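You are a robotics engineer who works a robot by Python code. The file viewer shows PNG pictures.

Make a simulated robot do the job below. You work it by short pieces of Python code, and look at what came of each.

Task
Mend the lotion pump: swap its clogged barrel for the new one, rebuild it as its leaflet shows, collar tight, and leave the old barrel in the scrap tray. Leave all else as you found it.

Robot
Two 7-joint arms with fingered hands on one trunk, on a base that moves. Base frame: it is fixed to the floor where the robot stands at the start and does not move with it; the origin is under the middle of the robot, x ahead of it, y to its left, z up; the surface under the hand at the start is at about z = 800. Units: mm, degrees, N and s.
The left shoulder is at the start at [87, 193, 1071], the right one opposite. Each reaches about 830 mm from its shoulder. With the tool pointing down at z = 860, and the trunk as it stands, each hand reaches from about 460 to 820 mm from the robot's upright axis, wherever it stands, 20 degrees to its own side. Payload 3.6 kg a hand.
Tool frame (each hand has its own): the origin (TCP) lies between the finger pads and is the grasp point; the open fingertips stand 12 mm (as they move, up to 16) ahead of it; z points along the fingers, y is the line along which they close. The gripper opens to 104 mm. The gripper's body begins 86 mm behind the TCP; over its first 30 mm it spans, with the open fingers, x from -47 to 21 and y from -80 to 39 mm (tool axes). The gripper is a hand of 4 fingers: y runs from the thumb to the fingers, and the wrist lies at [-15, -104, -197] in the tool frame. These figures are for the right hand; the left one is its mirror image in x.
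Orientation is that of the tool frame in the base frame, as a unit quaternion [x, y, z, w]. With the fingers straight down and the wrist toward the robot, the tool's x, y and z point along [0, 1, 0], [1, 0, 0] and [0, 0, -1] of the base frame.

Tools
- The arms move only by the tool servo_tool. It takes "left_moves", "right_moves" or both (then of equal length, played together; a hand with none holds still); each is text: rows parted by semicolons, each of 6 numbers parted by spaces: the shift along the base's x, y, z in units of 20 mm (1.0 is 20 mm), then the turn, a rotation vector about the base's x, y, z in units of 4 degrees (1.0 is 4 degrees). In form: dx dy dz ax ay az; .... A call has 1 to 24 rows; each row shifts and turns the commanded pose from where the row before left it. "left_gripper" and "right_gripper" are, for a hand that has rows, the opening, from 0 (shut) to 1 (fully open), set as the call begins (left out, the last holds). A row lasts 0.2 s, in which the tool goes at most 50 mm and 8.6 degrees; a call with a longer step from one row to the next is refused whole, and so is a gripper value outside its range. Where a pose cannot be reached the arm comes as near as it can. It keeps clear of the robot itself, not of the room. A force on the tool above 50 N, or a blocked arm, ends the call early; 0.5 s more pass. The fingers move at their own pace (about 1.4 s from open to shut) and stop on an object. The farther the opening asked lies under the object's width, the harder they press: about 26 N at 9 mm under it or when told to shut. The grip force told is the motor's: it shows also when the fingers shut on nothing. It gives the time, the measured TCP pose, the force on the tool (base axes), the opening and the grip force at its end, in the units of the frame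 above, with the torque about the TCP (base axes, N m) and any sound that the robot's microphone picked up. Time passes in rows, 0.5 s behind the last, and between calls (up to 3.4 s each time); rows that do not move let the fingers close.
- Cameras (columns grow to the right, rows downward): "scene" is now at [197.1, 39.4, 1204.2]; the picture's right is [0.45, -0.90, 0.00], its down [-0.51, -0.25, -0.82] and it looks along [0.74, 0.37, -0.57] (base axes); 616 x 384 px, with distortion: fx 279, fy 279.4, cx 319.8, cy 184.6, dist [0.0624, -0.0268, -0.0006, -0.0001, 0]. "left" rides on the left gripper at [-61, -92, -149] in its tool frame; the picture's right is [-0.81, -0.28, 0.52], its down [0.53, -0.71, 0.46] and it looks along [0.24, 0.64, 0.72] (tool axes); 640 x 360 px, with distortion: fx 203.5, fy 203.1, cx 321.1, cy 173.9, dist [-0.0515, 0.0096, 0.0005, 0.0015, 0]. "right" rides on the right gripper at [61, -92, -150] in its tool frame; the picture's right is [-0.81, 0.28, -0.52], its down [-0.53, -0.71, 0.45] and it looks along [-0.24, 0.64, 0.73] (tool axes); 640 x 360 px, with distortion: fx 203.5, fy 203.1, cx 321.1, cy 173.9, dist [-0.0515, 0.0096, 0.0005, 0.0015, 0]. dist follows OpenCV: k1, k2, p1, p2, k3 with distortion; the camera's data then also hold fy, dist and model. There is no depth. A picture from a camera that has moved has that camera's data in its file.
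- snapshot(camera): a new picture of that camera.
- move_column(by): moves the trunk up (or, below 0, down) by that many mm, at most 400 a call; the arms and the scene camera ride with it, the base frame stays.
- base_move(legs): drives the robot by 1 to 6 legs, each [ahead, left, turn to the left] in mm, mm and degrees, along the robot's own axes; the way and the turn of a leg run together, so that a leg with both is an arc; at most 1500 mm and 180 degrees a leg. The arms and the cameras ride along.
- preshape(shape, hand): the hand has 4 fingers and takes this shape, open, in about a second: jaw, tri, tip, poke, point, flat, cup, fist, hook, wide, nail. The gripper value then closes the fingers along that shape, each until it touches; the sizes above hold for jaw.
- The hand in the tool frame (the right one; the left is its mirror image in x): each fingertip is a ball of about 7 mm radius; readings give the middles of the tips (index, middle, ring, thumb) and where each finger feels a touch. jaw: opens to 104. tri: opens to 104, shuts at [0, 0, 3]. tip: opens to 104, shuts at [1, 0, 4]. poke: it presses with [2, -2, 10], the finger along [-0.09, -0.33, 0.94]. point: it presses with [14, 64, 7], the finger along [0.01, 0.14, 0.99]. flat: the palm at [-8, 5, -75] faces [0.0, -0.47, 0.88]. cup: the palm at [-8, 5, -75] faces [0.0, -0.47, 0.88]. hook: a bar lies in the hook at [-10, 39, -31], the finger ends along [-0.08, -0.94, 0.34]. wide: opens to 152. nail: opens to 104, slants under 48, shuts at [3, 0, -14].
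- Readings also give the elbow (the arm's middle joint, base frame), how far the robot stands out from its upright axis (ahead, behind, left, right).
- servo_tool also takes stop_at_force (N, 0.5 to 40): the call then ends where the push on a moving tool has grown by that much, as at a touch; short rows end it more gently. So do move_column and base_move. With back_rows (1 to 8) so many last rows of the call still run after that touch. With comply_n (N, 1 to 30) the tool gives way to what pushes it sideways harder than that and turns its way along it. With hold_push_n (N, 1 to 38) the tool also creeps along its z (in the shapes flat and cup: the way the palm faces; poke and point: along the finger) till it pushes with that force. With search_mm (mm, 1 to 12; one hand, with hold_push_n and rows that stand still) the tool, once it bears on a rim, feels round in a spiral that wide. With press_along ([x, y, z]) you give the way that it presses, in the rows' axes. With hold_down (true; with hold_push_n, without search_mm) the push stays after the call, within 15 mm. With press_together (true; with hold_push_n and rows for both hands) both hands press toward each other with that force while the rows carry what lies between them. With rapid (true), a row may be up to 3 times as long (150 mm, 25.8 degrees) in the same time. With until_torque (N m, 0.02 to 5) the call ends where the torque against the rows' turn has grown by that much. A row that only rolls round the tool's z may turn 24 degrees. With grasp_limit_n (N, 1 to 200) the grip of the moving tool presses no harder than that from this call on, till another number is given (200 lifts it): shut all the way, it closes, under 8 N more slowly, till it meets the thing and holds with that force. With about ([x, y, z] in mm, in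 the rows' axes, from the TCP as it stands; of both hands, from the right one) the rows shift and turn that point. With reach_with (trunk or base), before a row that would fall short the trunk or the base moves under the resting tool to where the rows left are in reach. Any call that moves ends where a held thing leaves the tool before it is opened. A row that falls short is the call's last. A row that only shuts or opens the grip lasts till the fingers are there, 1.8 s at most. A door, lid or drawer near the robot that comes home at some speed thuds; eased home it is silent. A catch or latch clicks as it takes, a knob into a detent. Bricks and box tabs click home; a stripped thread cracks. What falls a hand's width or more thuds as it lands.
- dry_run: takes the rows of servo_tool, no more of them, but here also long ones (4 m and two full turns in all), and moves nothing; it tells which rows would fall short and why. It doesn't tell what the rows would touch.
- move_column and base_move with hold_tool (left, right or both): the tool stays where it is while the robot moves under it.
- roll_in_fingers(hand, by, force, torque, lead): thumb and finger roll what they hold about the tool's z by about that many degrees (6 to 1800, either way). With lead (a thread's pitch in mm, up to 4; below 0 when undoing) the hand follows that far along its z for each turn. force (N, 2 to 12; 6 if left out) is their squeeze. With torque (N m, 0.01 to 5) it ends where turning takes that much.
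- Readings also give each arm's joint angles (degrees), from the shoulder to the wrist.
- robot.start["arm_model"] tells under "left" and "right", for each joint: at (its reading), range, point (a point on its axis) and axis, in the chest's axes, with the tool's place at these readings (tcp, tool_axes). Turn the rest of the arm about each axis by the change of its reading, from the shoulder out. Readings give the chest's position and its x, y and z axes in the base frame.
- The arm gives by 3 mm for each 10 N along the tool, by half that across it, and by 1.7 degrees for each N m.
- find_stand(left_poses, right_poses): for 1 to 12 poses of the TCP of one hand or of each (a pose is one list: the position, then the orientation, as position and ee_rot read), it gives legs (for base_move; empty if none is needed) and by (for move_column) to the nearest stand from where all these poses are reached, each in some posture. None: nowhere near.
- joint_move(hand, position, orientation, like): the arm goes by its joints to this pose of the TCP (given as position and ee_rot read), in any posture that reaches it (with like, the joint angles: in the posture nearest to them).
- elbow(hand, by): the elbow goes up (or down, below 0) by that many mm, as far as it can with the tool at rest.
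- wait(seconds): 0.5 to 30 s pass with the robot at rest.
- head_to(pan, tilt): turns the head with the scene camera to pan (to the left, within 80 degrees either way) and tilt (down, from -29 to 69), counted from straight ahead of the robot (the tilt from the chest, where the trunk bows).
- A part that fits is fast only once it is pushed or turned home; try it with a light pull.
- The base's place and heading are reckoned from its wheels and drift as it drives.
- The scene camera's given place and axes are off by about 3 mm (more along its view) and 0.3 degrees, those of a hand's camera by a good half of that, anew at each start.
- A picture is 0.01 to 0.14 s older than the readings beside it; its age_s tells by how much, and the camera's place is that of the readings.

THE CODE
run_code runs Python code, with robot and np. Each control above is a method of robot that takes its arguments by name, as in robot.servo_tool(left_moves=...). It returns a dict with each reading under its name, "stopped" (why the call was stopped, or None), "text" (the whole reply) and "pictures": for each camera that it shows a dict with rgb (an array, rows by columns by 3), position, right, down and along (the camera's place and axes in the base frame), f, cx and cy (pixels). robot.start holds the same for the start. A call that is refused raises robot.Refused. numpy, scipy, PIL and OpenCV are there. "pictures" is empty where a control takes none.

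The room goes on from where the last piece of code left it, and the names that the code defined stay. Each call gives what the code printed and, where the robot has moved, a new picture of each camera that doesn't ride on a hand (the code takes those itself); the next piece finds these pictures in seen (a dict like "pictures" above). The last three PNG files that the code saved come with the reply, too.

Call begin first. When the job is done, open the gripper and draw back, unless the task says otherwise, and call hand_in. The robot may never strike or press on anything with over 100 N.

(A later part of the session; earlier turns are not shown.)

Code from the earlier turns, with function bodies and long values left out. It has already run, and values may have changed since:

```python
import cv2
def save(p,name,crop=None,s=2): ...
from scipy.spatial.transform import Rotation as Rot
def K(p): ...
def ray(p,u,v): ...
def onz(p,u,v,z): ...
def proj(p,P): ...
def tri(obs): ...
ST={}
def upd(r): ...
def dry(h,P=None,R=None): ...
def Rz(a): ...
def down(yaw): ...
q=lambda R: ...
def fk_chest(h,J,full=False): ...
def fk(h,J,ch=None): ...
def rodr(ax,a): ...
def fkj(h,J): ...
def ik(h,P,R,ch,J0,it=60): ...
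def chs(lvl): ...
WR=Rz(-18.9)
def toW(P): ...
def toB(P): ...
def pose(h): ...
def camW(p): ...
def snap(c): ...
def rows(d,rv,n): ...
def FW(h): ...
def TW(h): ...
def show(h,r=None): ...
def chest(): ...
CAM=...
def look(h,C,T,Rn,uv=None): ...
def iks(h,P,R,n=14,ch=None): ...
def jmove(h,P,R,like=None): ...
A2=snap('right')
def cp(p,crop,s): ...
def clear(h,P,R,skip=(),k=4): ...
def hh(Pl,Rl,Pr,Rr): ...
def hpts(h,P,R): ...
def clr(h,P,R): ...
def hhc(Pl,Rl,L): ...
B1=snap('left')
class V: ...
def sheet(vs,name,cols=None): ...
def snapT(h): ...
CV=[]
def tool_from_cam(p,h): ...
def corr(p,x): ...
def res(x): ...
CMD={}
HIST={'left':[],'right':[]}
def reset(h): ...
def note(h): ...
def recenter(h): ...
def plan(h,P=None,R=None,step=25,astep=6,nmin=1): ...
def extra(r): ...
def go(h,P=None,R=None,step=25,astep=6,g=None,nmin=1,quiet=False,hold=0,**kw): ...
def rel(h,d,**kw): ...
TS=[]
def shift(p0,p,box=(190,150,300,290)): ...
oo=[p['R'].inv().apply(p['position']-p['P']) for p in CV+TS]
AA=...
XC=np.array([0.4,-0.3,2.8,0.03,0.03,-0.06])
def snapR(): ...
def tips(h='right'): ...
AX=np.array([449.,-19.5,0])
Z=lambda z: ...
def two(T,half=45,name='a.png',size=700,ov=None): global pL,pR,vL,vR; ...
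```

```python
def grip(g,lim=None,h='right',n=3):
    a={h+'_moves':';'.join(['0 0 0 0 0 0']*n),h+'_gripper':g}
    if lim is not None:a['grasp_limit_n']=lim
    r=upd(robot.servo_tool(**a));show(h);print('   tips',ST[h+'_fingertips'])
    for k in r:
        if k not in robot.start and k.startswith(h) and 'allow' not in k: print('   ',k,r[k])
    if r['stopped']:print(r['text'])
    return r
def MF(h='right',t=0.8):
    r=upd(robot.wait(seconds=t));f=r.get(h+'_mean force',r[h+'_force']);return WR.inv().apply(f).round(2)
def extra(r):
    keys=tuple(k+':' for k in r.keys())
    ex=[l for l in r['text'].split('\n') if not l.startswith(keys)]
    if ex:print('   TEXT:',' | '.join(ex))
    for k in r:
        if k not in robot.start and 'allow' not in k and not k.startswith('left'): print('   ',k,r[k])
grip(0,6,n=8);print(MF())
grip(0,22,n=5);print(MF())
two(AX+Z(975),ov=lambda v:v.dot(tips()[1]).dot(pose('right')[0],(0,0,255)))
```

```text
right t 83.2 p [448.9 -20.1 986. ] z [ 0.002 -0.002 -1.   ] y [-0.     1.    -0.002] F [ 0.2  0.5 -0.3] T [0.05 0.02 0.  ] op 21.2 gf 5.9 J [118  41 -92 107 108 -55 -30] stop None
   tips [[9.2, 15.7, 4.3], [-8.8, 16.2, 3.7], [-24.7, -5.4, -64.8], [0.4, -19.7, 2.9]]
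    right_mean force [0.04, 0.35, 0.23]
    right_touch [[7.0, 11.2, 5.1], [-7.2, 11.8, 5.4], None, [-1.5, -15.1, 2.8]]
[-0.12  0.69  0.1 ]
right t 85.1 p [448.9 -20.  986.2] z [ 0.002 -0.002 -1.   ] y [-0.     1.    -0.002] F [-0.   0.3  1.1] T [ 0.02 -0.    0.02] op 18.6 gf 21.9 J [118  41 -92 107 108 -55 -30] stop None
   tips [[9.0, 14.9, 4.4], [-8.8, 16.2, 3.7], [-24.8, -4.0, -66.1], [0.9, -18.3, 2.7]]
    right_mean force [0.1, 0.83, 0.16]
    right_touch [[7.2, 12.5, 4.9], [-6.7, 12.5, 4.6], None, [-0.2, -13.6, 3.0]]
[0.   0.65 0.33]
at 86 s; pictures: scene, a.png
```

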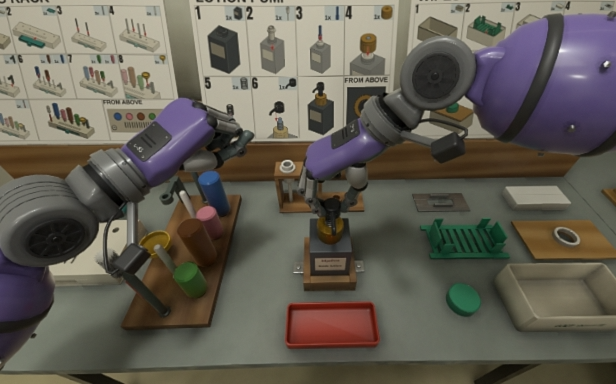

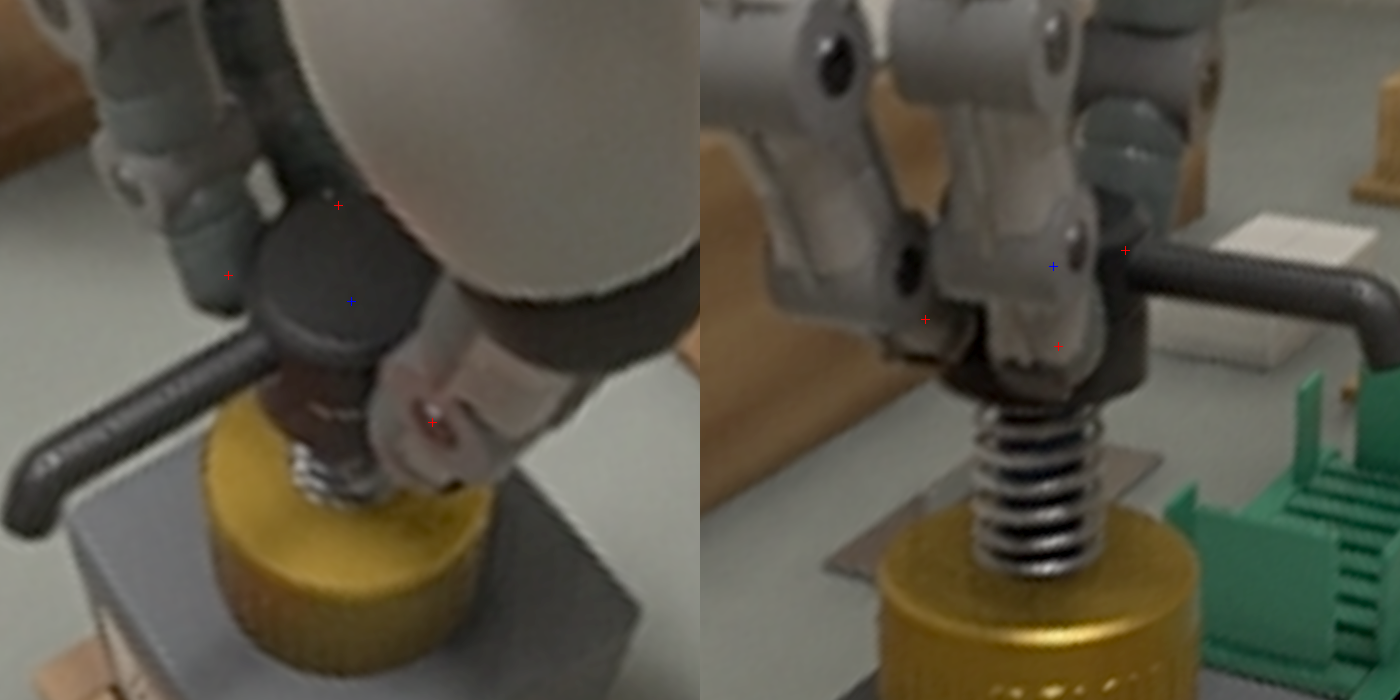

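```python
HEAD_GRIP=dict(cmd=CMD['right'],tips=ST['right_fingertips'],pR=pR,pL=pL)
for i in range(4):
    r=rel('right',[0,0,2],quiet=True,hold=3);f=MF();print(CMD['right'][0].round(1),pose('right')[0].round(1),f,ST['right_opening'],r['stopped'],r.get('sound'));extra(r)
    if f[2]<-14:break
two(AX+Z(960),60)
```

```text
[449.  -19.5 989. ] [449.5 -19.3 988.7] [-0.61  0.7  -0.39] 18.5 None None
    right_mean force [-0.27, 0.59, -0.51]
    right_touch [[6.5, 12.3, 5.6], [-7.5, 12.7, 4.3], None, [-0.1, -14.2, 3.5]]
[449.  -19.5 991. ] [448.9 -19.8 991.3] [ 0.16  0.64 -0.11] 18.5 None None
    right_mean force [0.33, 0.62, -0.69]
    right_touch [[6.8, 11.1, 5.4], [-7.6, 12.7, 5.8], None, [-0.8, -14.0, 3.4]]
[449.  -19.5 993. ] [449.4 -20.4 991.2] [ 0.04  0.38 -5.25] 18.5 None None
    right_mean force [0.39, 0.71, -4.96]
    right_touch [[7.1, 11.0, 5.4], [-7.4, 13.0, 5.4], None, [0.5, -14.7, 2.6]]
[449.  -19.5 995. ] [448.1 -20.1 993.8] [ 0.44  0.55 -5.09] 18.5 None None
    right_mean force [0.88, 0.81, -5.09]
    right_touch [[7.1, 12.1, 5.3], [-6.6, 12.9, 5.0], None, [0.0, -13.9, 3.2]]
at 93 s; pictures: scene, a.png
```

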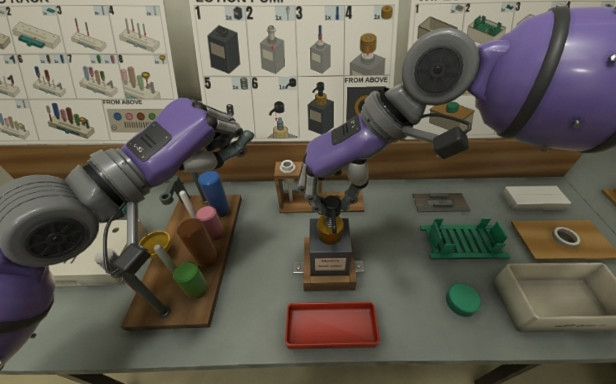

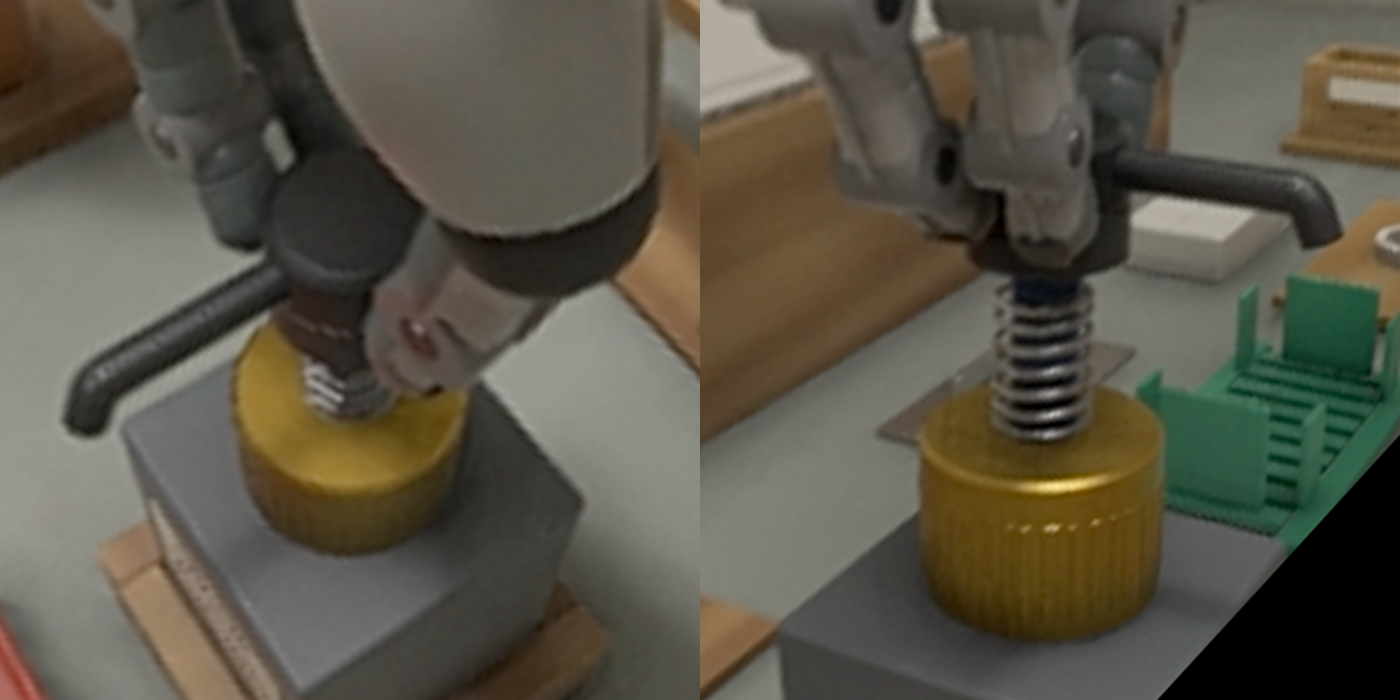

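```python
print('bottle',shift(HEAD_GRIP['pL'],pL,(545,205,615,275)),'stand',shift(HEAD_GRIP['pL'],pL,(390,260,450,320)),'cradle',shift(HEAD_GRIP['pL'],pL,(575,325,600,358)))
sheet([V(HEAD_GRIP['pL'],AX+Z(920),90,700),V(pL,AX+Z(920),90,700)],'a.png')
```

```text
bottle [ 0.232 -0.186] stand [ 0.005 -0.098] cradle [ 0.508 -0.099]
at 93 s; pictures: a.png
```

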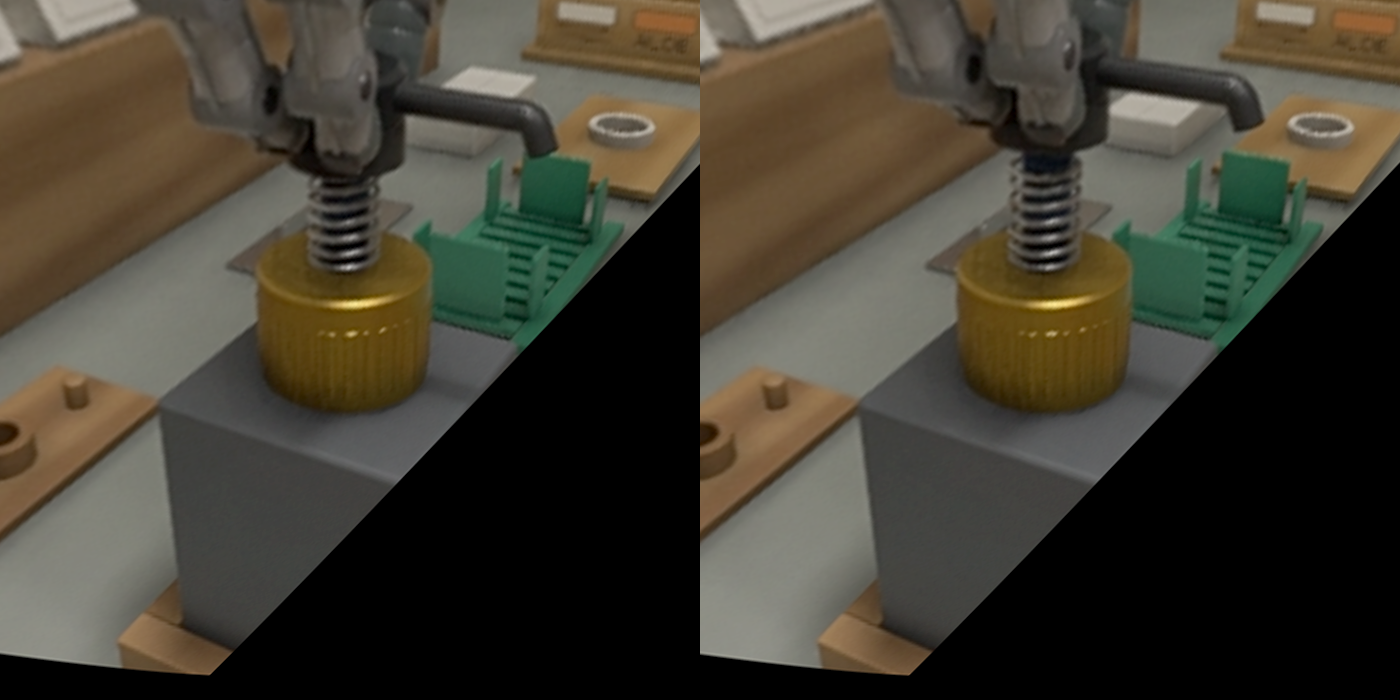

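```python
def extra(r):
    keys=tuple(k+':' for k in r.keys())
    ex=[l for l in r['text'].split('\n') if not l.startswith(keys)]
    if ex:print('   TEXT:',' | '.join(ex))
    for k in r:
        if k not in robot.start and 'allow' not in k and not k.startswith('left') and 'mean' not in k and 'touch' not in k: print('   ',k,r[k])
for i in range(8):
    r=rel('right',[0,0,2],quiet=True,hold=3);f=MF();print(CMD['right'][0].round(1),pose('right')[0].round(1),f,ST['right_opening'],r['stopped']);extra(r)
    if f[2]<-14:break
two(AX+Z(975),50)
print('bottle',shift(HEAD_GRIP['pL'],pL,(545,205,615,275)))
```

```text
[449.  -19.5 997. ] [447.8 -20.  996.2] [-0.34  0.56 -1.95] 17.8 None
[449.  -19.5 999. ] [448.4 -19.4 999. ] [ 0.16  0.2  -0.23] 17.8 None
    heard pop
[ 449.   -19.5 1001. ] [ 448.4  -20.1 1001.9] [-0.26  0.02  0.07] 17.2 None
[ 449.   -19.5 1003. ] [ 448.9  -20.8 1003.1] [-0.05 -0.13 -0.15] 17.2 None
[ 449.   -19.5 1005. ] [ 448.4  -19.3 1005.2] [ 0.15 -0.18 -0.15] 17.2 None
[ 449.   -19.5 1007. ] [ 448.5  -19.9 1007.1] [ 0.05 -0.11 -0.27] 17.2 None
[ 449.   -19.5 1009. ] [ 449.3  -19.3 1010.7] [-0.36  0.24 -0.1 ] 17.2 None
[ 449.   -19.5 1011. ] [ 448.5  -19.9 1012.5] [-0.27  0.26 -0.36] 18.7 None
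bottle [-0.111  0.   ]
at 106 s; pictures: scene, a.png
```

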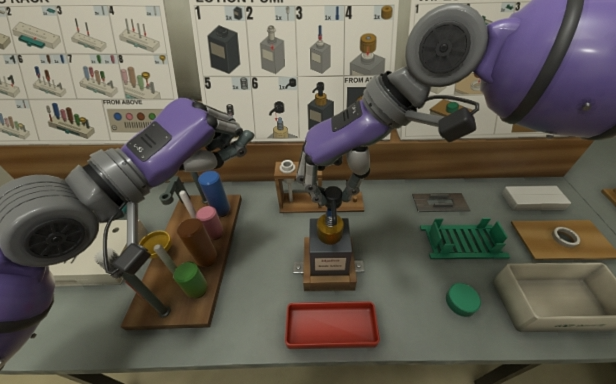

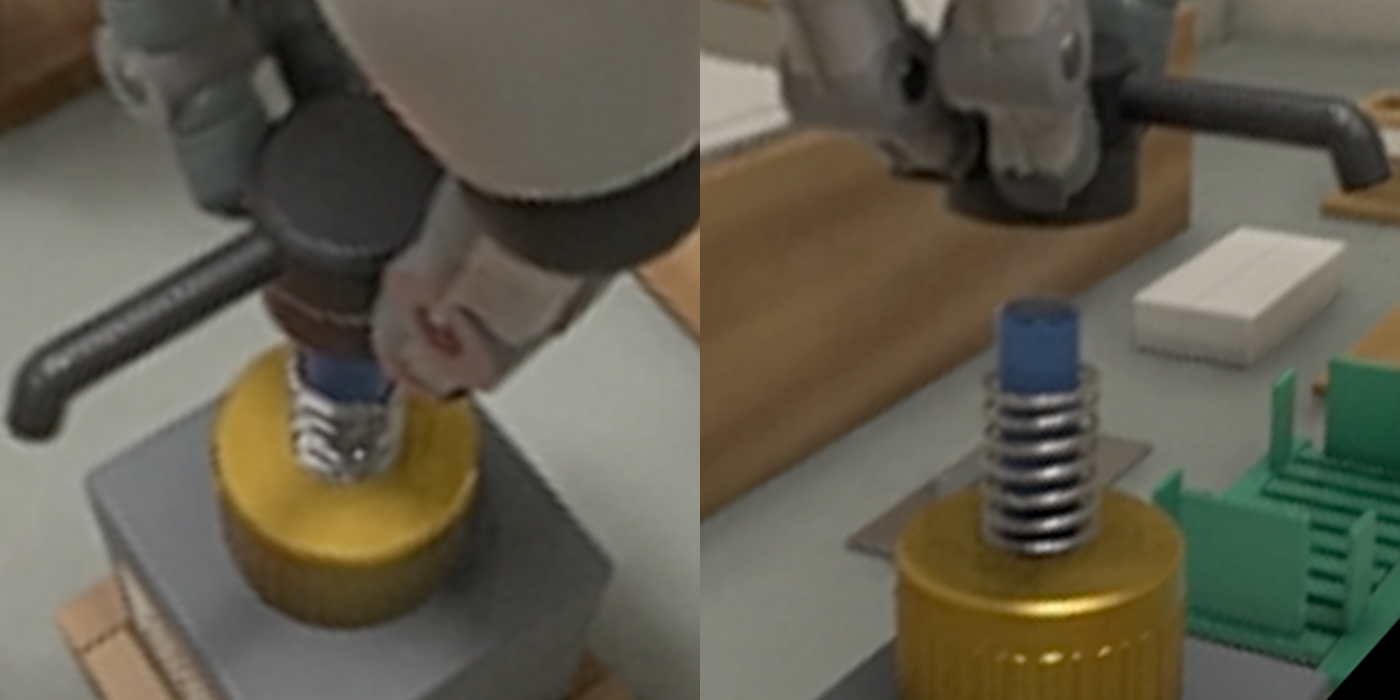

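```python
HEAD_OFF=dict(pR=pR,pL=pL,cmd=CMD['right'])
sc=snap('scene');print('lid',onz(sc,462,295,825),'green',onz(sc,420,240,830),onz(sc,428,256,805),'plate',onz(sc,414,207,805))
HP=np.array([425.,-150,0])
for z in (1020,820):print(ik('right',HP+Z(z),down(90),chest(),ST['right_joint angles']))
go('right',AX+Z(1025))
go('right',HP+Z(1025))
go('right',HP+Z(835),hold=2);print(MF())
go('right',HP+Z(808),step=2,stop_at_force=2.5);print(MF())
two(HP+Z(815),50)
```

```text
lid [ 382.923 -248.467  825.   ] green [ 491.271 -204.001  830.   ] [ 470.154 -220.565  805.   ] plate [ 599.198 -224.516  805.   ]
(array([ 99.289,  60.024, -63.15 , 113.035, 110.057, -75.292, -39.775]), np.float64(1.770039539438532e-13), np.float64(30.964754688913658))
(array([ 74.166,  55.584, -66.615, 103.952,  94.794, -58.988, -55.346]), np.float64(1.302446348448666e-13), np.float64(40.04803119967414))
right t 107.0 p [ 449.9  -19.4 1027.3] z [ 0.003 -0.004 -1.   ] y [-0.     1.    -0.004] F [-0.2 -0.2  0.1] T [-0.02  0.03  0.  ] op 18.7 gf 15.1 J [121  41 -89 107 111 -59 -28] stop None
    cmd [ 449.   -19.5 1025. ] err [0.9 0.1 2.3] [-0.21 -0.15  0.01]
right t 108.8 p [ 425.  -151.4 1028. ] z [ 0.002 -0.002 -1.   ] y [-0.     1.    -0.002] F [ 0.1 -0.1  0.5] T [0. 0. 0.] op 18.3 gf 15.7 J [121  63 -87 113 119 -67 -44] stop None
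    cmd [ 425. -150. 1025.] err [-0.  -1.4  3. ] [-0.09 -0.13  0.01]
right t 110.8 p [ 423.4 -149.6  835.2] z [ 0.003 -0.004 -1.   ] y [-0.     1.    -0.004] F [-0.7  0.5 -0.5] T [-0.04  0.03  0.01] op 18.6 gf 15.4 J [ 98  58 -96 106 106 -47 -57] stop None
    cmd [ 425. -150.  835.] err [-1.6  0.4  0.2] [-0.21 -0.15  0.01]
[ 0.05 -0.14 -0.12]
right t 114.6 p [ 424.7 -150.8  815.6] z [ 0.003 -0.004 -1.   ] y [-0.     1.    -0.004] F [-0.4  0.2  0.8] T [0.   0.   0.01] op 18.5 gf 18.5 J [ 98  57 -98 104 107 -45 -59] stop stopped in row 12 (right hand): the force on the tool changed by as much as was asked; the commanded pose now lies on the row's line, as far along as the tool got
    cmd [ 424.7 -150.8  815.6] err [0. 0. 0.] [0. 0. 0.]
    stopped in row 12 (right hand) the force on the tool changed by as much as was asked; the commanded pose now lies on the row's line, as far along as the tool got
[-0.11 -0.24  0.96]
at 115 s; pictures: scene, a.png
```

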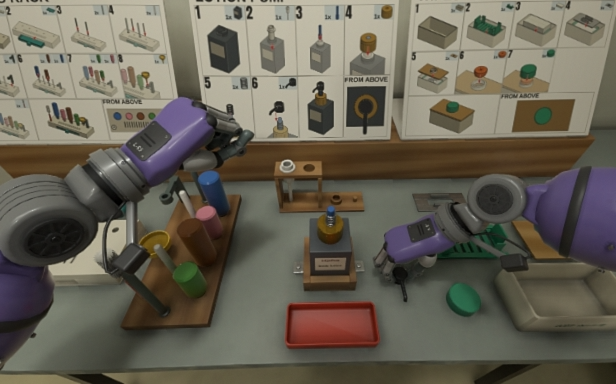

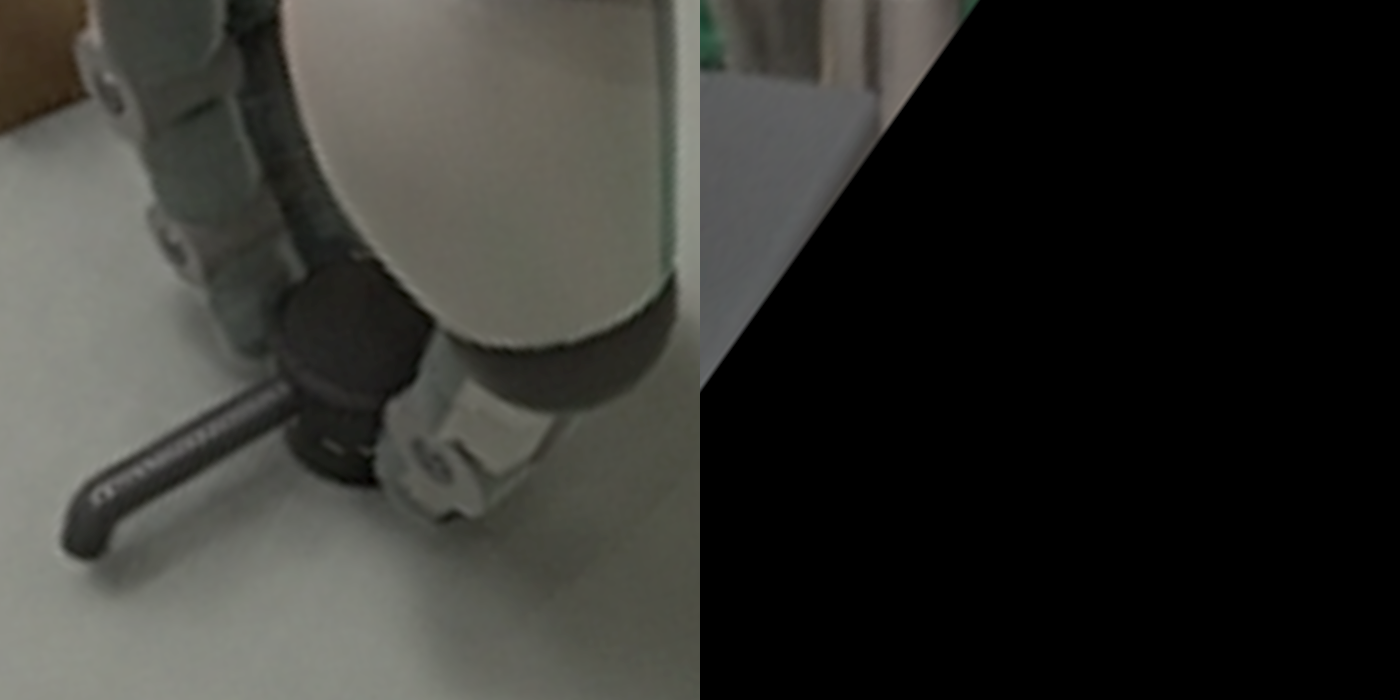

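```python
def go(h,P=None,R=None,step=25,astep=6,g=None,nmin=1,quiet=False,hold=0,**kw):
    d,rv,n=plan(h,P,R,step,astep,nmin)
    k=int(np.ceil(n/(24-hold)));m=int(np.ceil(n/k))
    for i in range(k):
        a={h+'_moves':rows(d/k,rv/k,m)+(';0 0 0 0 0 0'*hold if i==k-1 else '')}
        if g is not None:a[h+'_gripper']=g
        P0,R0_=CMD[h]
        r=upd(robot.servo_tool(**a,**kw))
        CMD[h]=(P0+d/k,Rot.from_rotvec(rv/k,degrees=True)*R0_)
        if r['stopped']:break
    if r['stopped'] and "row's line" in r['stopped'] and np.linalg.norm(rv)<0.5 and 'hold_push_n' not in kw and 'comply_n' not in kw:
        u=d/np.linalg.norm(d);CMD[h]=(P0+u*((pose(h)[0]-P0)@u),R0_);note(h)
    elif r['stopped'] or 'hold_push_n' in kw or 'comply_n' in kw: reset(h)
    else: note(h)
    if not quiet: show(h);print('    cmd',CMD[h][0].round(1),'err',HIST[h][-1][0].round(1),HIST[h][-1][1].round(2));extra(r)
    return r
def extra(r):
    for k in r:
        if k not in robot.start and 'allow' not in k and not k.startswith(('left','stopped')) and 'mean' not in k and 'touch' not in k: print('   ',k,r[k])
def show(h,r=None):
    p,R=pose(h);y=R.apply([0,1,0])
    print(h,'t',ST['clock'],'p',p.round(1),'z',R.apply([0,0,1]).round(3),'yaw %.1f'%np.degrees(np.arctan2(y[1],y[0])),'F',FW(h).round(1),'T',TW(h).round(2),'op',ST[h+'_opening'],'gf',ST[h+'_gripper_force'],'J',np.round(ST[h+'_joint angles']).astype(int),'stop',ST.get('stopped'))
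CMD['right']=(HP+Z(815.6),down(90))
grip(0.42,n=6)
HEAD_PARK=dict(pR=snapR(),cmd=CMD['right'])
go('right',HP+Z(850),step=8)
p1=snapR()
go('right',HP+Z(1015))
go('right',AX+Z(1015),hold=1)
two(AX+Z(965),35)
sheet([V(HEAD_PARK['pR'],HP+Z(815),50),V(p1,HP+Z(815),50)],'b.png')
```

```text
right t 117.7 p [ 424.8 -150.7  815.4] z [ 0.003 -0.004 -1.   ] yaw 90.0 F [0.3 0.7 0.3] T [ 0.01 -0.02  0.  ] op 43.6 gf 0.0 J [ 98  57 -98 104 107 -45 -59] stop None
   tips [[9.3, 30.2, 4.4], [-8.9, 28.9, 3.3], [-26.2, -7.2, -55.7], [-0.2, -29.3, 2.4]]
    right_mean force [0.19, -0.12, 0.34]
right t 119.0 p [ 425.1 -149.5  851.7] z [ 0.003 -0.004 -1.   ] yaw 90.0 F [-0.2  0.  -0.4] T [-0.   -0.02  0.01] op 43.6 gf 0.0 J [101  59 -96 107 107 -48 -55] stop None
    cmd [ 425. -150.  850.] err [0.1 0.5 1.7] [-0.21 -0.15  0.01]
right t 120.8 p [ 425.8 -152.  1017.5] z [ 0.003 -0.004 -1.   ] yaw 90.0 F [ 0.3 -0.1 -0.3] T [0.01 0.   0.  ] op 43.6 gf 0.1 J [119  63 -88 113 118 -66 -44] stop None
    cmd [ 425. -150. 1015.] err [ 0.8 -2.   2.5] [-0.21 -0.15  0.01]
right t 122.6 p [ 450.7  -21.6 1013.8] z [ 0.003 -0.004 -1.   ] yaw 90.0 F [-0.   0.7  0.3] T [-0.02  0.   -0.02] op 43.6 gf 0.0 J [121  41 -90 107 110 -58 -29] stop None
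    cmd [ 449.   -19.5 1015. ] err [ 1.7 -2.1 -1.2] [-0.21 -0.15  0.01]
at 123 s; pictures: scene, a.png, b.png
```

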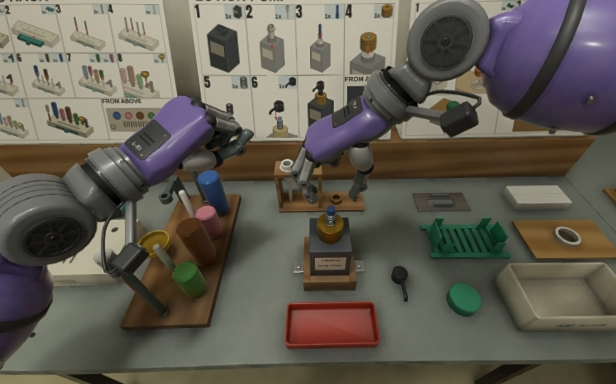

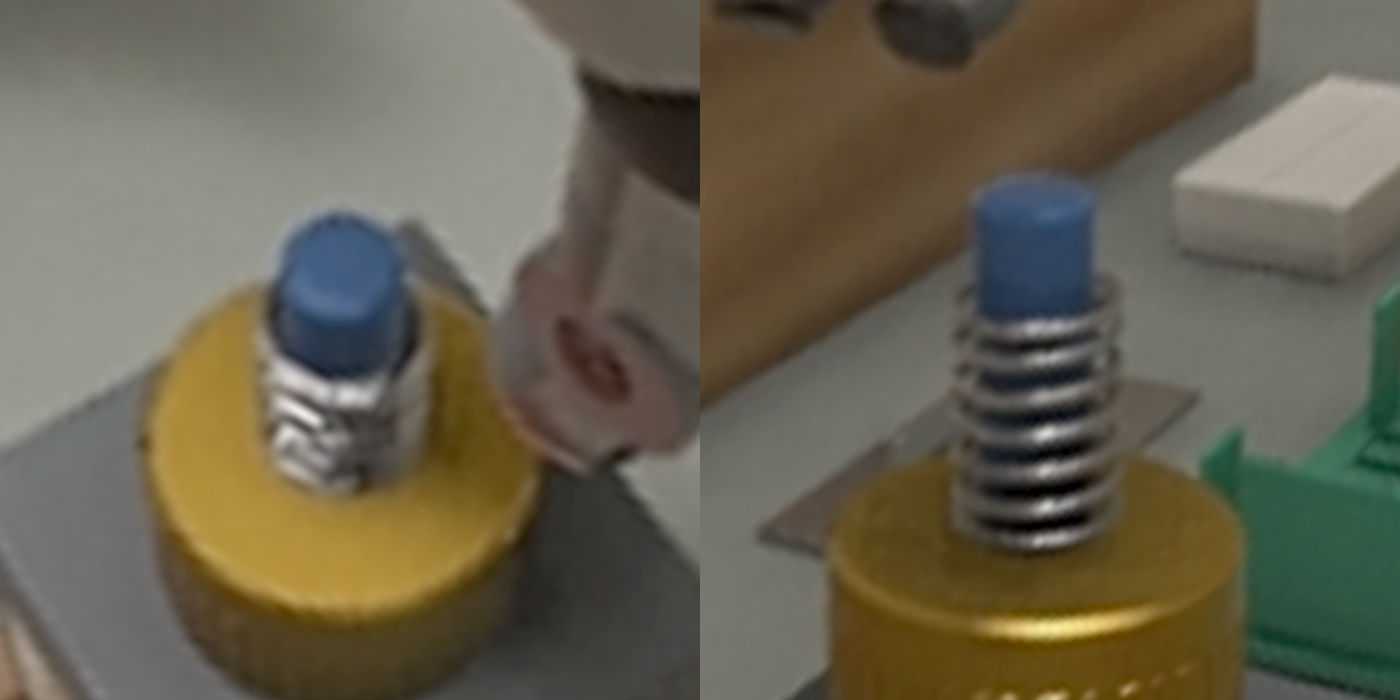

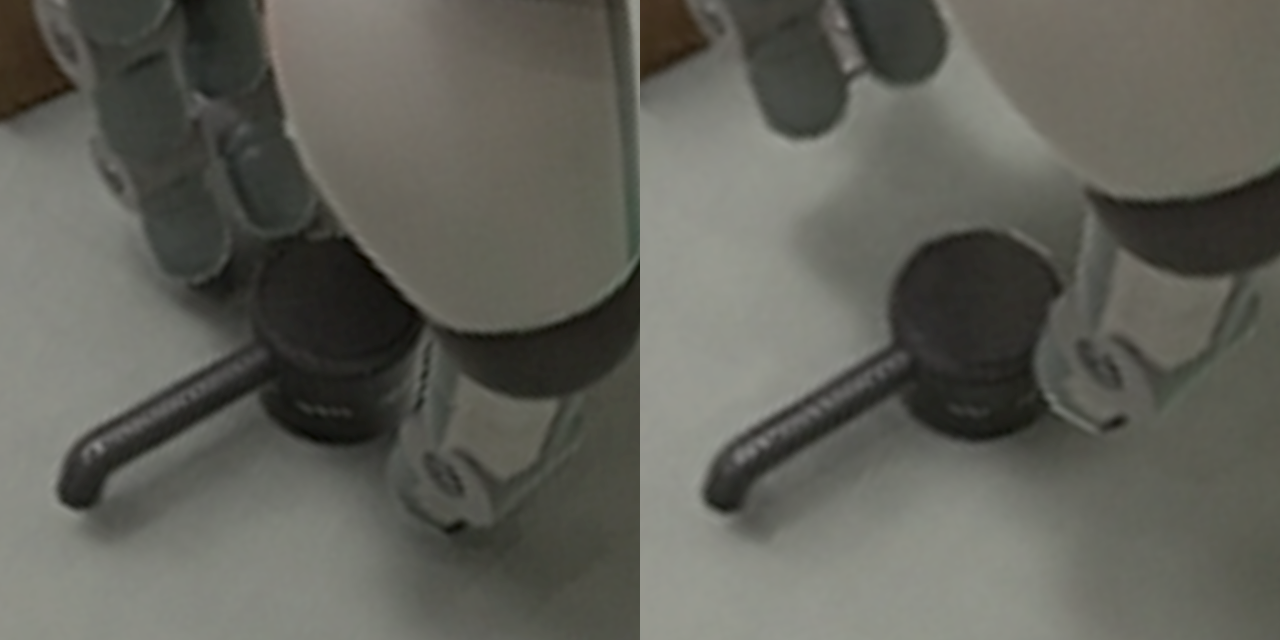

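```python
A2c=corr(A2,XC)
v=V(A2,[622,-65,815],45);vb=V(B1,[622,-65,815],45)
for nm,pa,pb in [('ring',(214,195),(831-640,360)),('peg',(372,461),(1072-640,250))]:
    o=v.obs(*pa);print(nm,tri([(A2c,o[1],o[2]),vb.obs(*pb)]),onz(A2c,o[1],o[2],817))
for P in ([618,-87,826],[618,-41,850],[617,63,925],[617,63,1050]):
    for yaw in(90,60,45):print(P,yaw,[np.round(x) for x in ik('right',P,down(yaw),chest(),ST['right_joint angles'])])
go('right',AX+Z(967),step=6,g=0.36,stop_at_force=4,hold=1)
grip(0,4,n=8);print(MF())
two(AX+Z(965),35)
```

```text
ring (array([619.066, -40.867, 819.682]), [1.2, 1.2]) [618.575 -40.638 817.   ]
peg (array([619.329, -85.405, 819.054]), [1.2, 1.2]) [618.653 -85.692 817.   ]
[618, -87, 826] 90 [array([ 92.,  14., -57.,  35.,  92., -76., -81.]), np.float64(0.0), np.float64(33.0)]
[618, -87, 826] 60 [array([ 87.,  28., -65.,  65.,  82., -56., -35.]), np.float64(0.0), np.float64(51.0)]
[618, -87, 826] 45 [array([ 87.,  31., -70.,  74.,  70., -49.,  -8.]), np.float64(0.0), np.float64(54.0)]
[618, -41, 850] 90 [array([ 94.,  11., -60.,  39.,  92., -75., -74.]), np.float64(0.0), np.float64(34.0)]
[618, -41, 850] 60 [array([ 90.,  24., -67.,  67.,  79., -56., -27.]), np.float64(0.0), np.float64(47.0)]
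[618, -41, 850] 45 [array([ 91.,  27., -72.,  75.,  67., -52.,  -1.]), np.float64(0.0), np.float64(50.0)]
[617, 63, 925] 90 [array([103.,   0., -63.,  36.,  92., -75., -63.]), np.float64(0.0), np.float64(23.0)]
[617, 63, 925] 60 [array([100.,  12., -71.,  64.,  77., -60., -14.]), np.float64(0.0), np.float64(35.0)]
[617, 63, 925] 45 [array([101.,  14., -75.,  72.,  65., -59.,  11.]), np.float64(0.0), np.float64(37.0)]
[617, 63, 1050] 90 [array([115.,  -0., -63.,  35.,  97., -83., -56.]), np.float64(0.0), np.float64(23.0)]
[617, 63, 1050] 60 [array([113.,  12., -69.,  64.,  84., -70., -10.]), np.float64(0.0), np.float64(35.0)]
[617, 63, 1050] 45 [array([114.,  13., -73.,  72.,  75., -68.,  12.]), np.float64(0.0), np.float64(36.0)]
right t 124.9 p [448.7 -21.  966.6] z [ 0.001 -0.004 -1.   ] yaw 90.0 F [ 0.6 -0.4  0.4] T [ 0.01 -0.01  0.  ] op 37.3 gf 0.1 J [115  41 -92 107 106 -54 -30] stop None
    cmd [449.  -19.5 967. ] err [-0.3 -1.5 -0.4] [-0.23 -0.04  0.01]
right t 127.7 p [448.6 -20.7 966.9] z [ 0.003 -0.004 -1.   ] yaw 90.0 F [-0.8  1.1 -0.2] T [0.02 0.02 0.01] op 11.1 gf 4.4 J [116  41 -92 107 106 -54 -30] stop None
   tips [[8.8, 10.9, 3.1], [-8.9, 12.3, 4.0], [-25.2, -6.4, -62.8], [0.6, -14.5, 2.6]]
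    right_mean force [-0.07, 0.46, 0.23]
    right_touch [[4.7, 6.5, 4.3], [-5.1, 7.8, 3.7], None, [-1.2, -9.5, 3.4]]
[0.1  0.74 0.84]
at 129 s; pictures: scene, a.png
```

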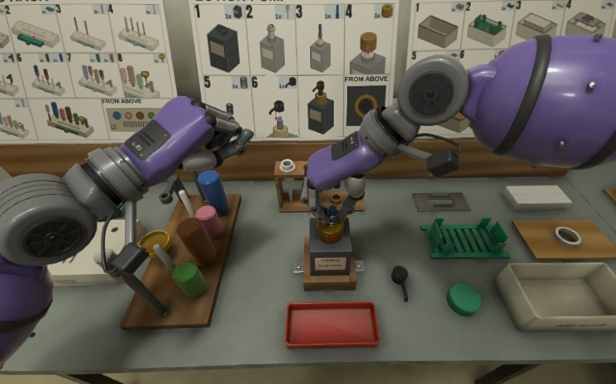

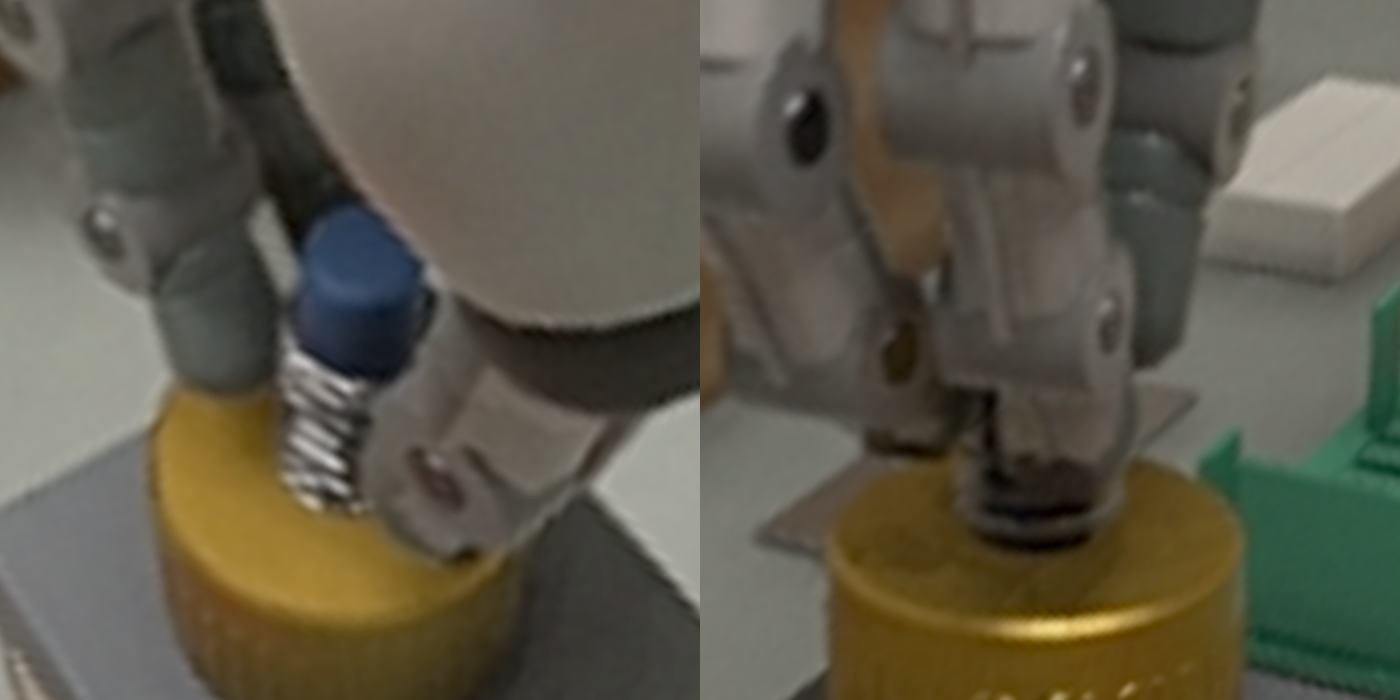

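```python
go('right',AX+Z(985),step=3,hold=2);print(MF())
go('right',AX+Z(1012),step=4,hold=2);print(MF(),ST['right_fingertips'])
two(AX+Z(990),35)
SPR_OFF=dict(pR=pR,pL=pL,cmd=CMD['right'])
```

```text
right t 130.2 p [448.8 -19.9 985.2] z [ 0.003 -0.004 -1.   ] yaw 90.0 F [0.1 0.1 0.3] T [ 0.   -0.01 -0.01] op 11.0 gf 4.4 J [117  41 -91 107 107 -56 -29] stop None
    cmd [449.  -19.5 985. ] err [-0.2 -0.4  0.2] [-0.21 -0.15  0.01]
[-0.29  0.11  0.01]
right t 132.9 p [ 448.8  -20.5 1012.7] z [ 0.003 -0.004 -1.   ] yaw 90.0 F [ 0.3  0.5 -0.4] T [0. 0. 0.] op 13.0 gf 4.4 J [120  41 -90 107 110 -58 -28] stop None
    cmd [ 449.   -19.5 1012. ] err [-0.2 -1.   0.7] [-0.21 -0.15  0.01]
[-0.31  0.06  0.09] [[8.8, 10.9, 3.1], [-8.9, 12.3, 4.0], [-25.2, -6.4, -62.8], [0.3, -14.6, 2.1]]
at 134 s; pictures: scene, a.png
```

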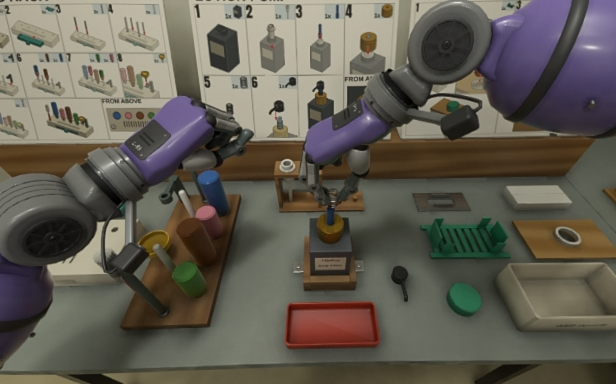

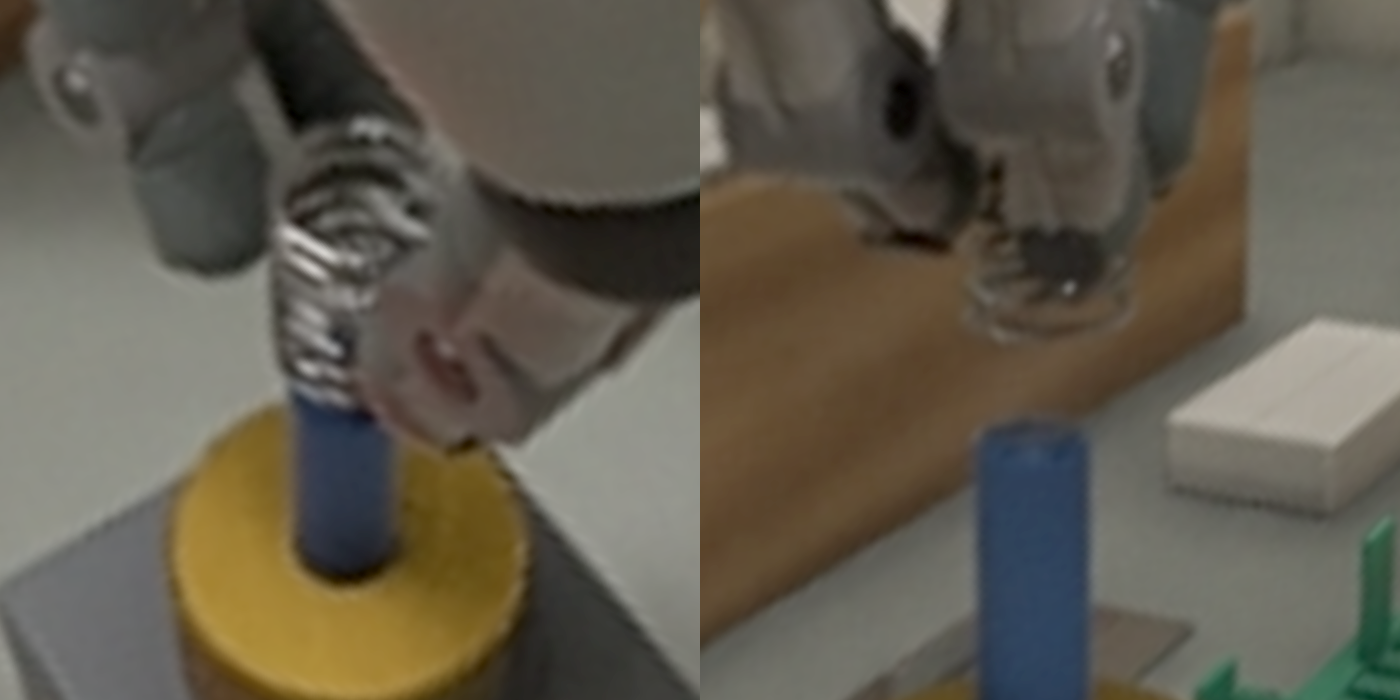

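```python
PEG=np.array([618.8,-85.5,0]);RING=np.array([618.5,-40.8,0])
go('right',[540,-85,1012],down(80),step=20)
go('right',PEG+Z(900),down(80),step=20)
go('right',PEG+Z(845),step=10,hold=2)
two(PEG+Z(822),30,ov=lambda v:v.circ(PEG+Z(817),4.7).circ(pose('right')[0]-Z(21),8.5,(255,0,0)))
```

```text
right t 135.5 p [ 540.3  -83.7 1014.2] z [ 0.  0. -1.] yaw 79.9 F [0.8 0.7 0.7] T [ 0.03  0.02 -0.03] op 13.0 gf 3.9 J [118  42 -87  88 113 -63 -38] stop None
    cmd [ 540.  -85. 1012.] err [0.3 1.3 2.2] [ 0.    0.   -0.06]
right t 137.3 p [618.3 -83.9 899.8] z [-0.002 -0.    -1.   ] yaw 79.9 F [-0.   0.6 -0.1] T [ 0.01  0.01 -0.01] op 13.4 gf 4.3 J [106  26 -88  56 116 -61 -60] stop None
    cmd [618.8 -85.5 900. ] err [-0.5  1.6 -0.2] [-0.01  0.11 -0.06]
right t 139.0 p [617.5 -85.1 843.7] z [ 0.  0. -1.] yaw 79.8 F [-0.3  0.1 -0.3] T [0.03 0.   0.  ] op 13.4 gf 4.5 J [100  24 -86  51 114 -59 -66] stop None
    cmd [618.8 -85.5 845. ] err [-1.3  0.4 -1.3] [ 0.    0.   -0.17]
at 139 s; pictures: scene, a.png
```

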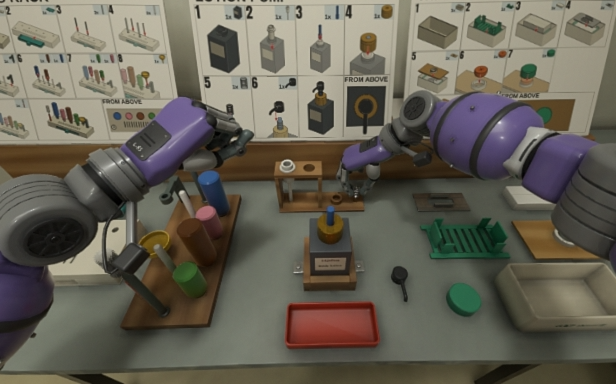

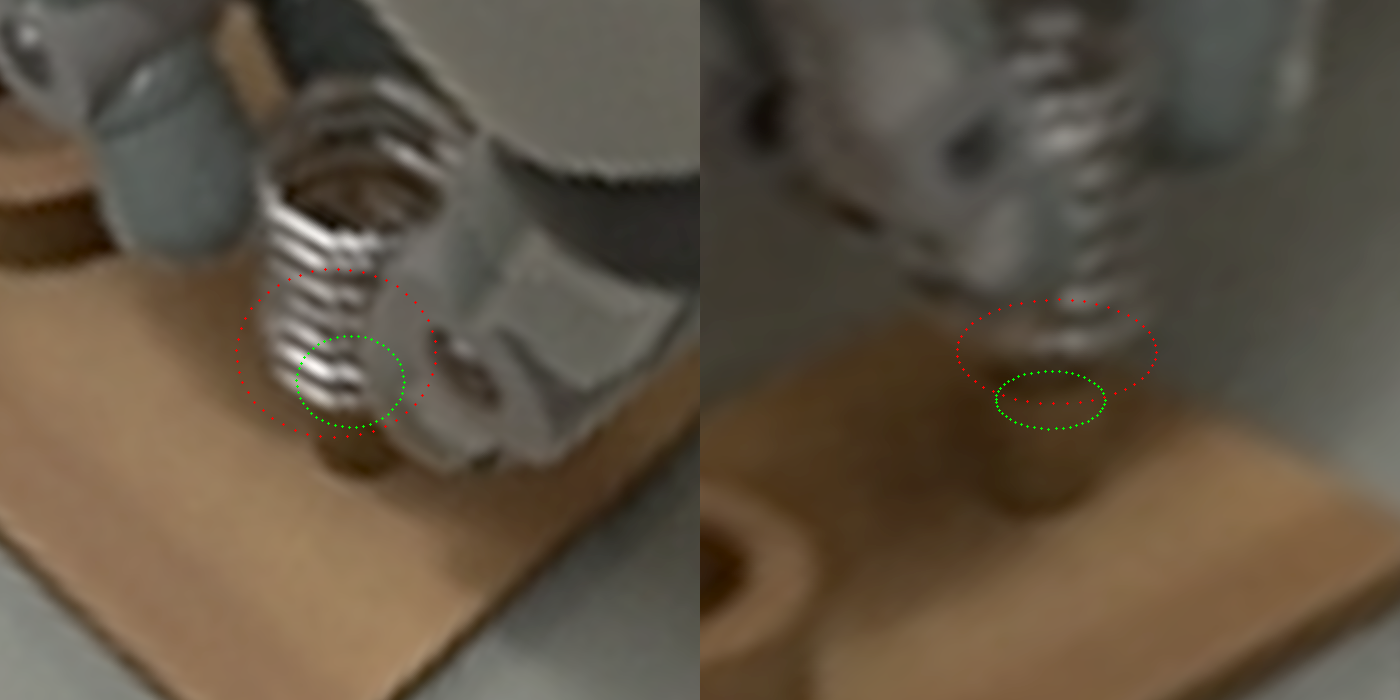

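```python
rel('right',[0.8,0.8,0],quiet=True)
SP=CMD['right'][0]*[1,1,0]
go('right',SP+Z(820),step=1.5,stop_at_force=1.8);print(MF())
two(PEG+Z(817),30,ov=lambda v:v.circ(PEG+Z(817),4.7).circ(pose('right')[0]-Z(21),8.5,(255,0,0)))
```

```text
right t 142.9 p [620.1 -85.  827.5] z [ 0.002 -0.002 -1.   ] yaw 79.8 F [ 0.1 -1.1 -0.8] T [-0.01 -0.01 -0.03] op 13.3 gf 3.5 J [ 98  22 -85  47 114 -59 -68] stop stopped in row 15 (right hand): the force on the tool changed by as much as was asked; the commanded pose now lies on the row's line, as far along as the tool got
    cmd [619.6 -84.7 827.5] err [ 0.5 -0.3  0. ] [-0.11 -0.12 -0.17]
[ 0.12  0.06 -0.02]
at 144 s; pictures: scene, a.png
```

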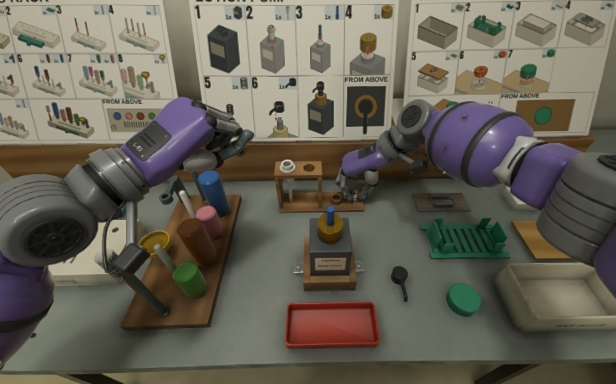

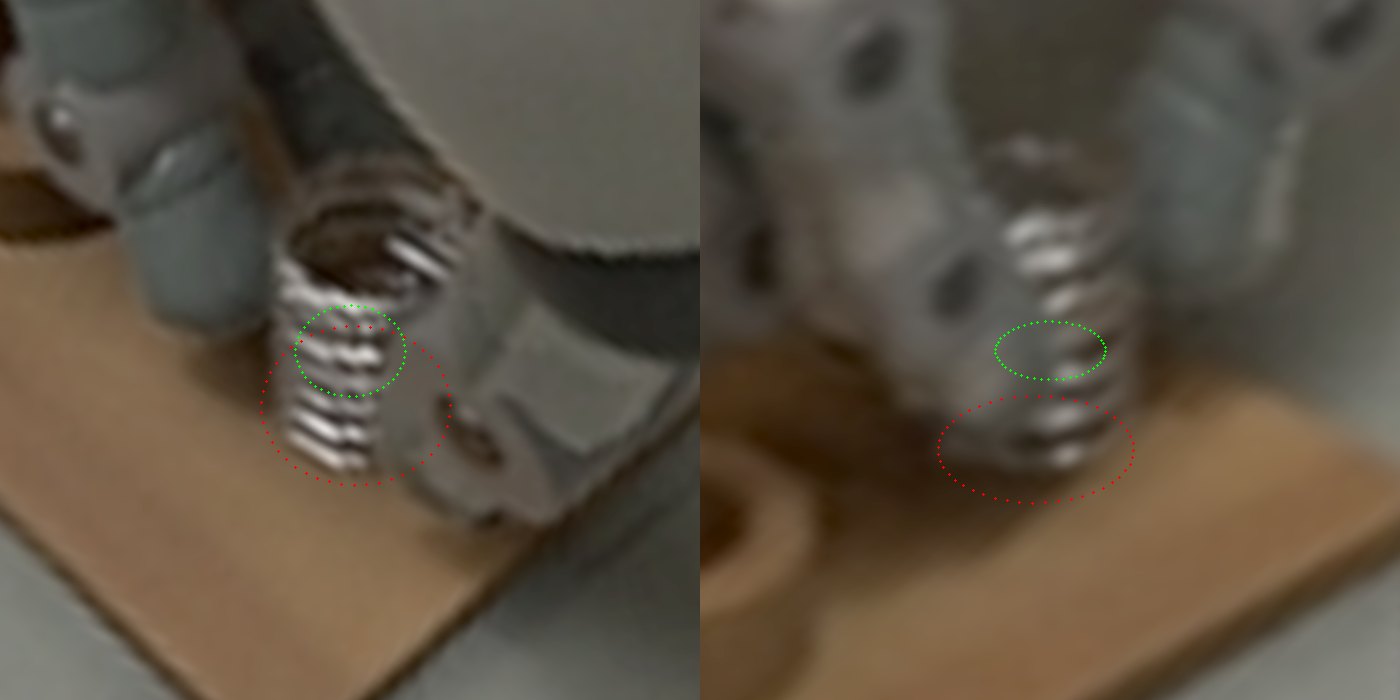

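```python
rel('right',[0,0,-1],quiet=True,hold=2);print(MF())
SPR_PARK=dict(cmd=CMD['right'])
grip(0.3,n=6)
rel('right',[0,0,35],step=6,hold=1)
two((PEG+RING)/2+Z(817),50,ov=lambda v:v.circ(PEG+Z(817),4.7).circ(RING+Z(817),8.7))
RINGV=pR
```

```text
[-0.4  -0.16  0.46]
right t 147.6 p [619.4 -84.8 825.5] z [ 0.002 -0.002 -1.   ] yaw 79.8 F [ 0.9 -0.1  0.3] T [0.01 0.   0.02] op 31.2 gf 0.1 J [ 98  22 -85  47 114 -59 -69] stop None
   tips [[9.2, 21.9, 4.0], [-7.7, 21.8, 3.8], [-25.1, -7.2, -55.8], [0.1, -24.1, 3.1]]
    right_mean force [0.11, -0.13, 0.24]
right t 149.1 p [621.5 -85.6 860.2] z [ 0.002 -0.002 -1.   ] yaw 79.8 F [-0.2 -0.3  0.9] T [ 0.02 -0.   -0.01] op 31.2 gf 0.1 J [101  24 -84  52 112 -60 -64] stop None
    cmd [619.6 -84.7 861.5] err [ 1.9 -0.9 -1.3] [-0.11 -0.12 -0.17]
at 149 s; pictures: scene, a.png
```

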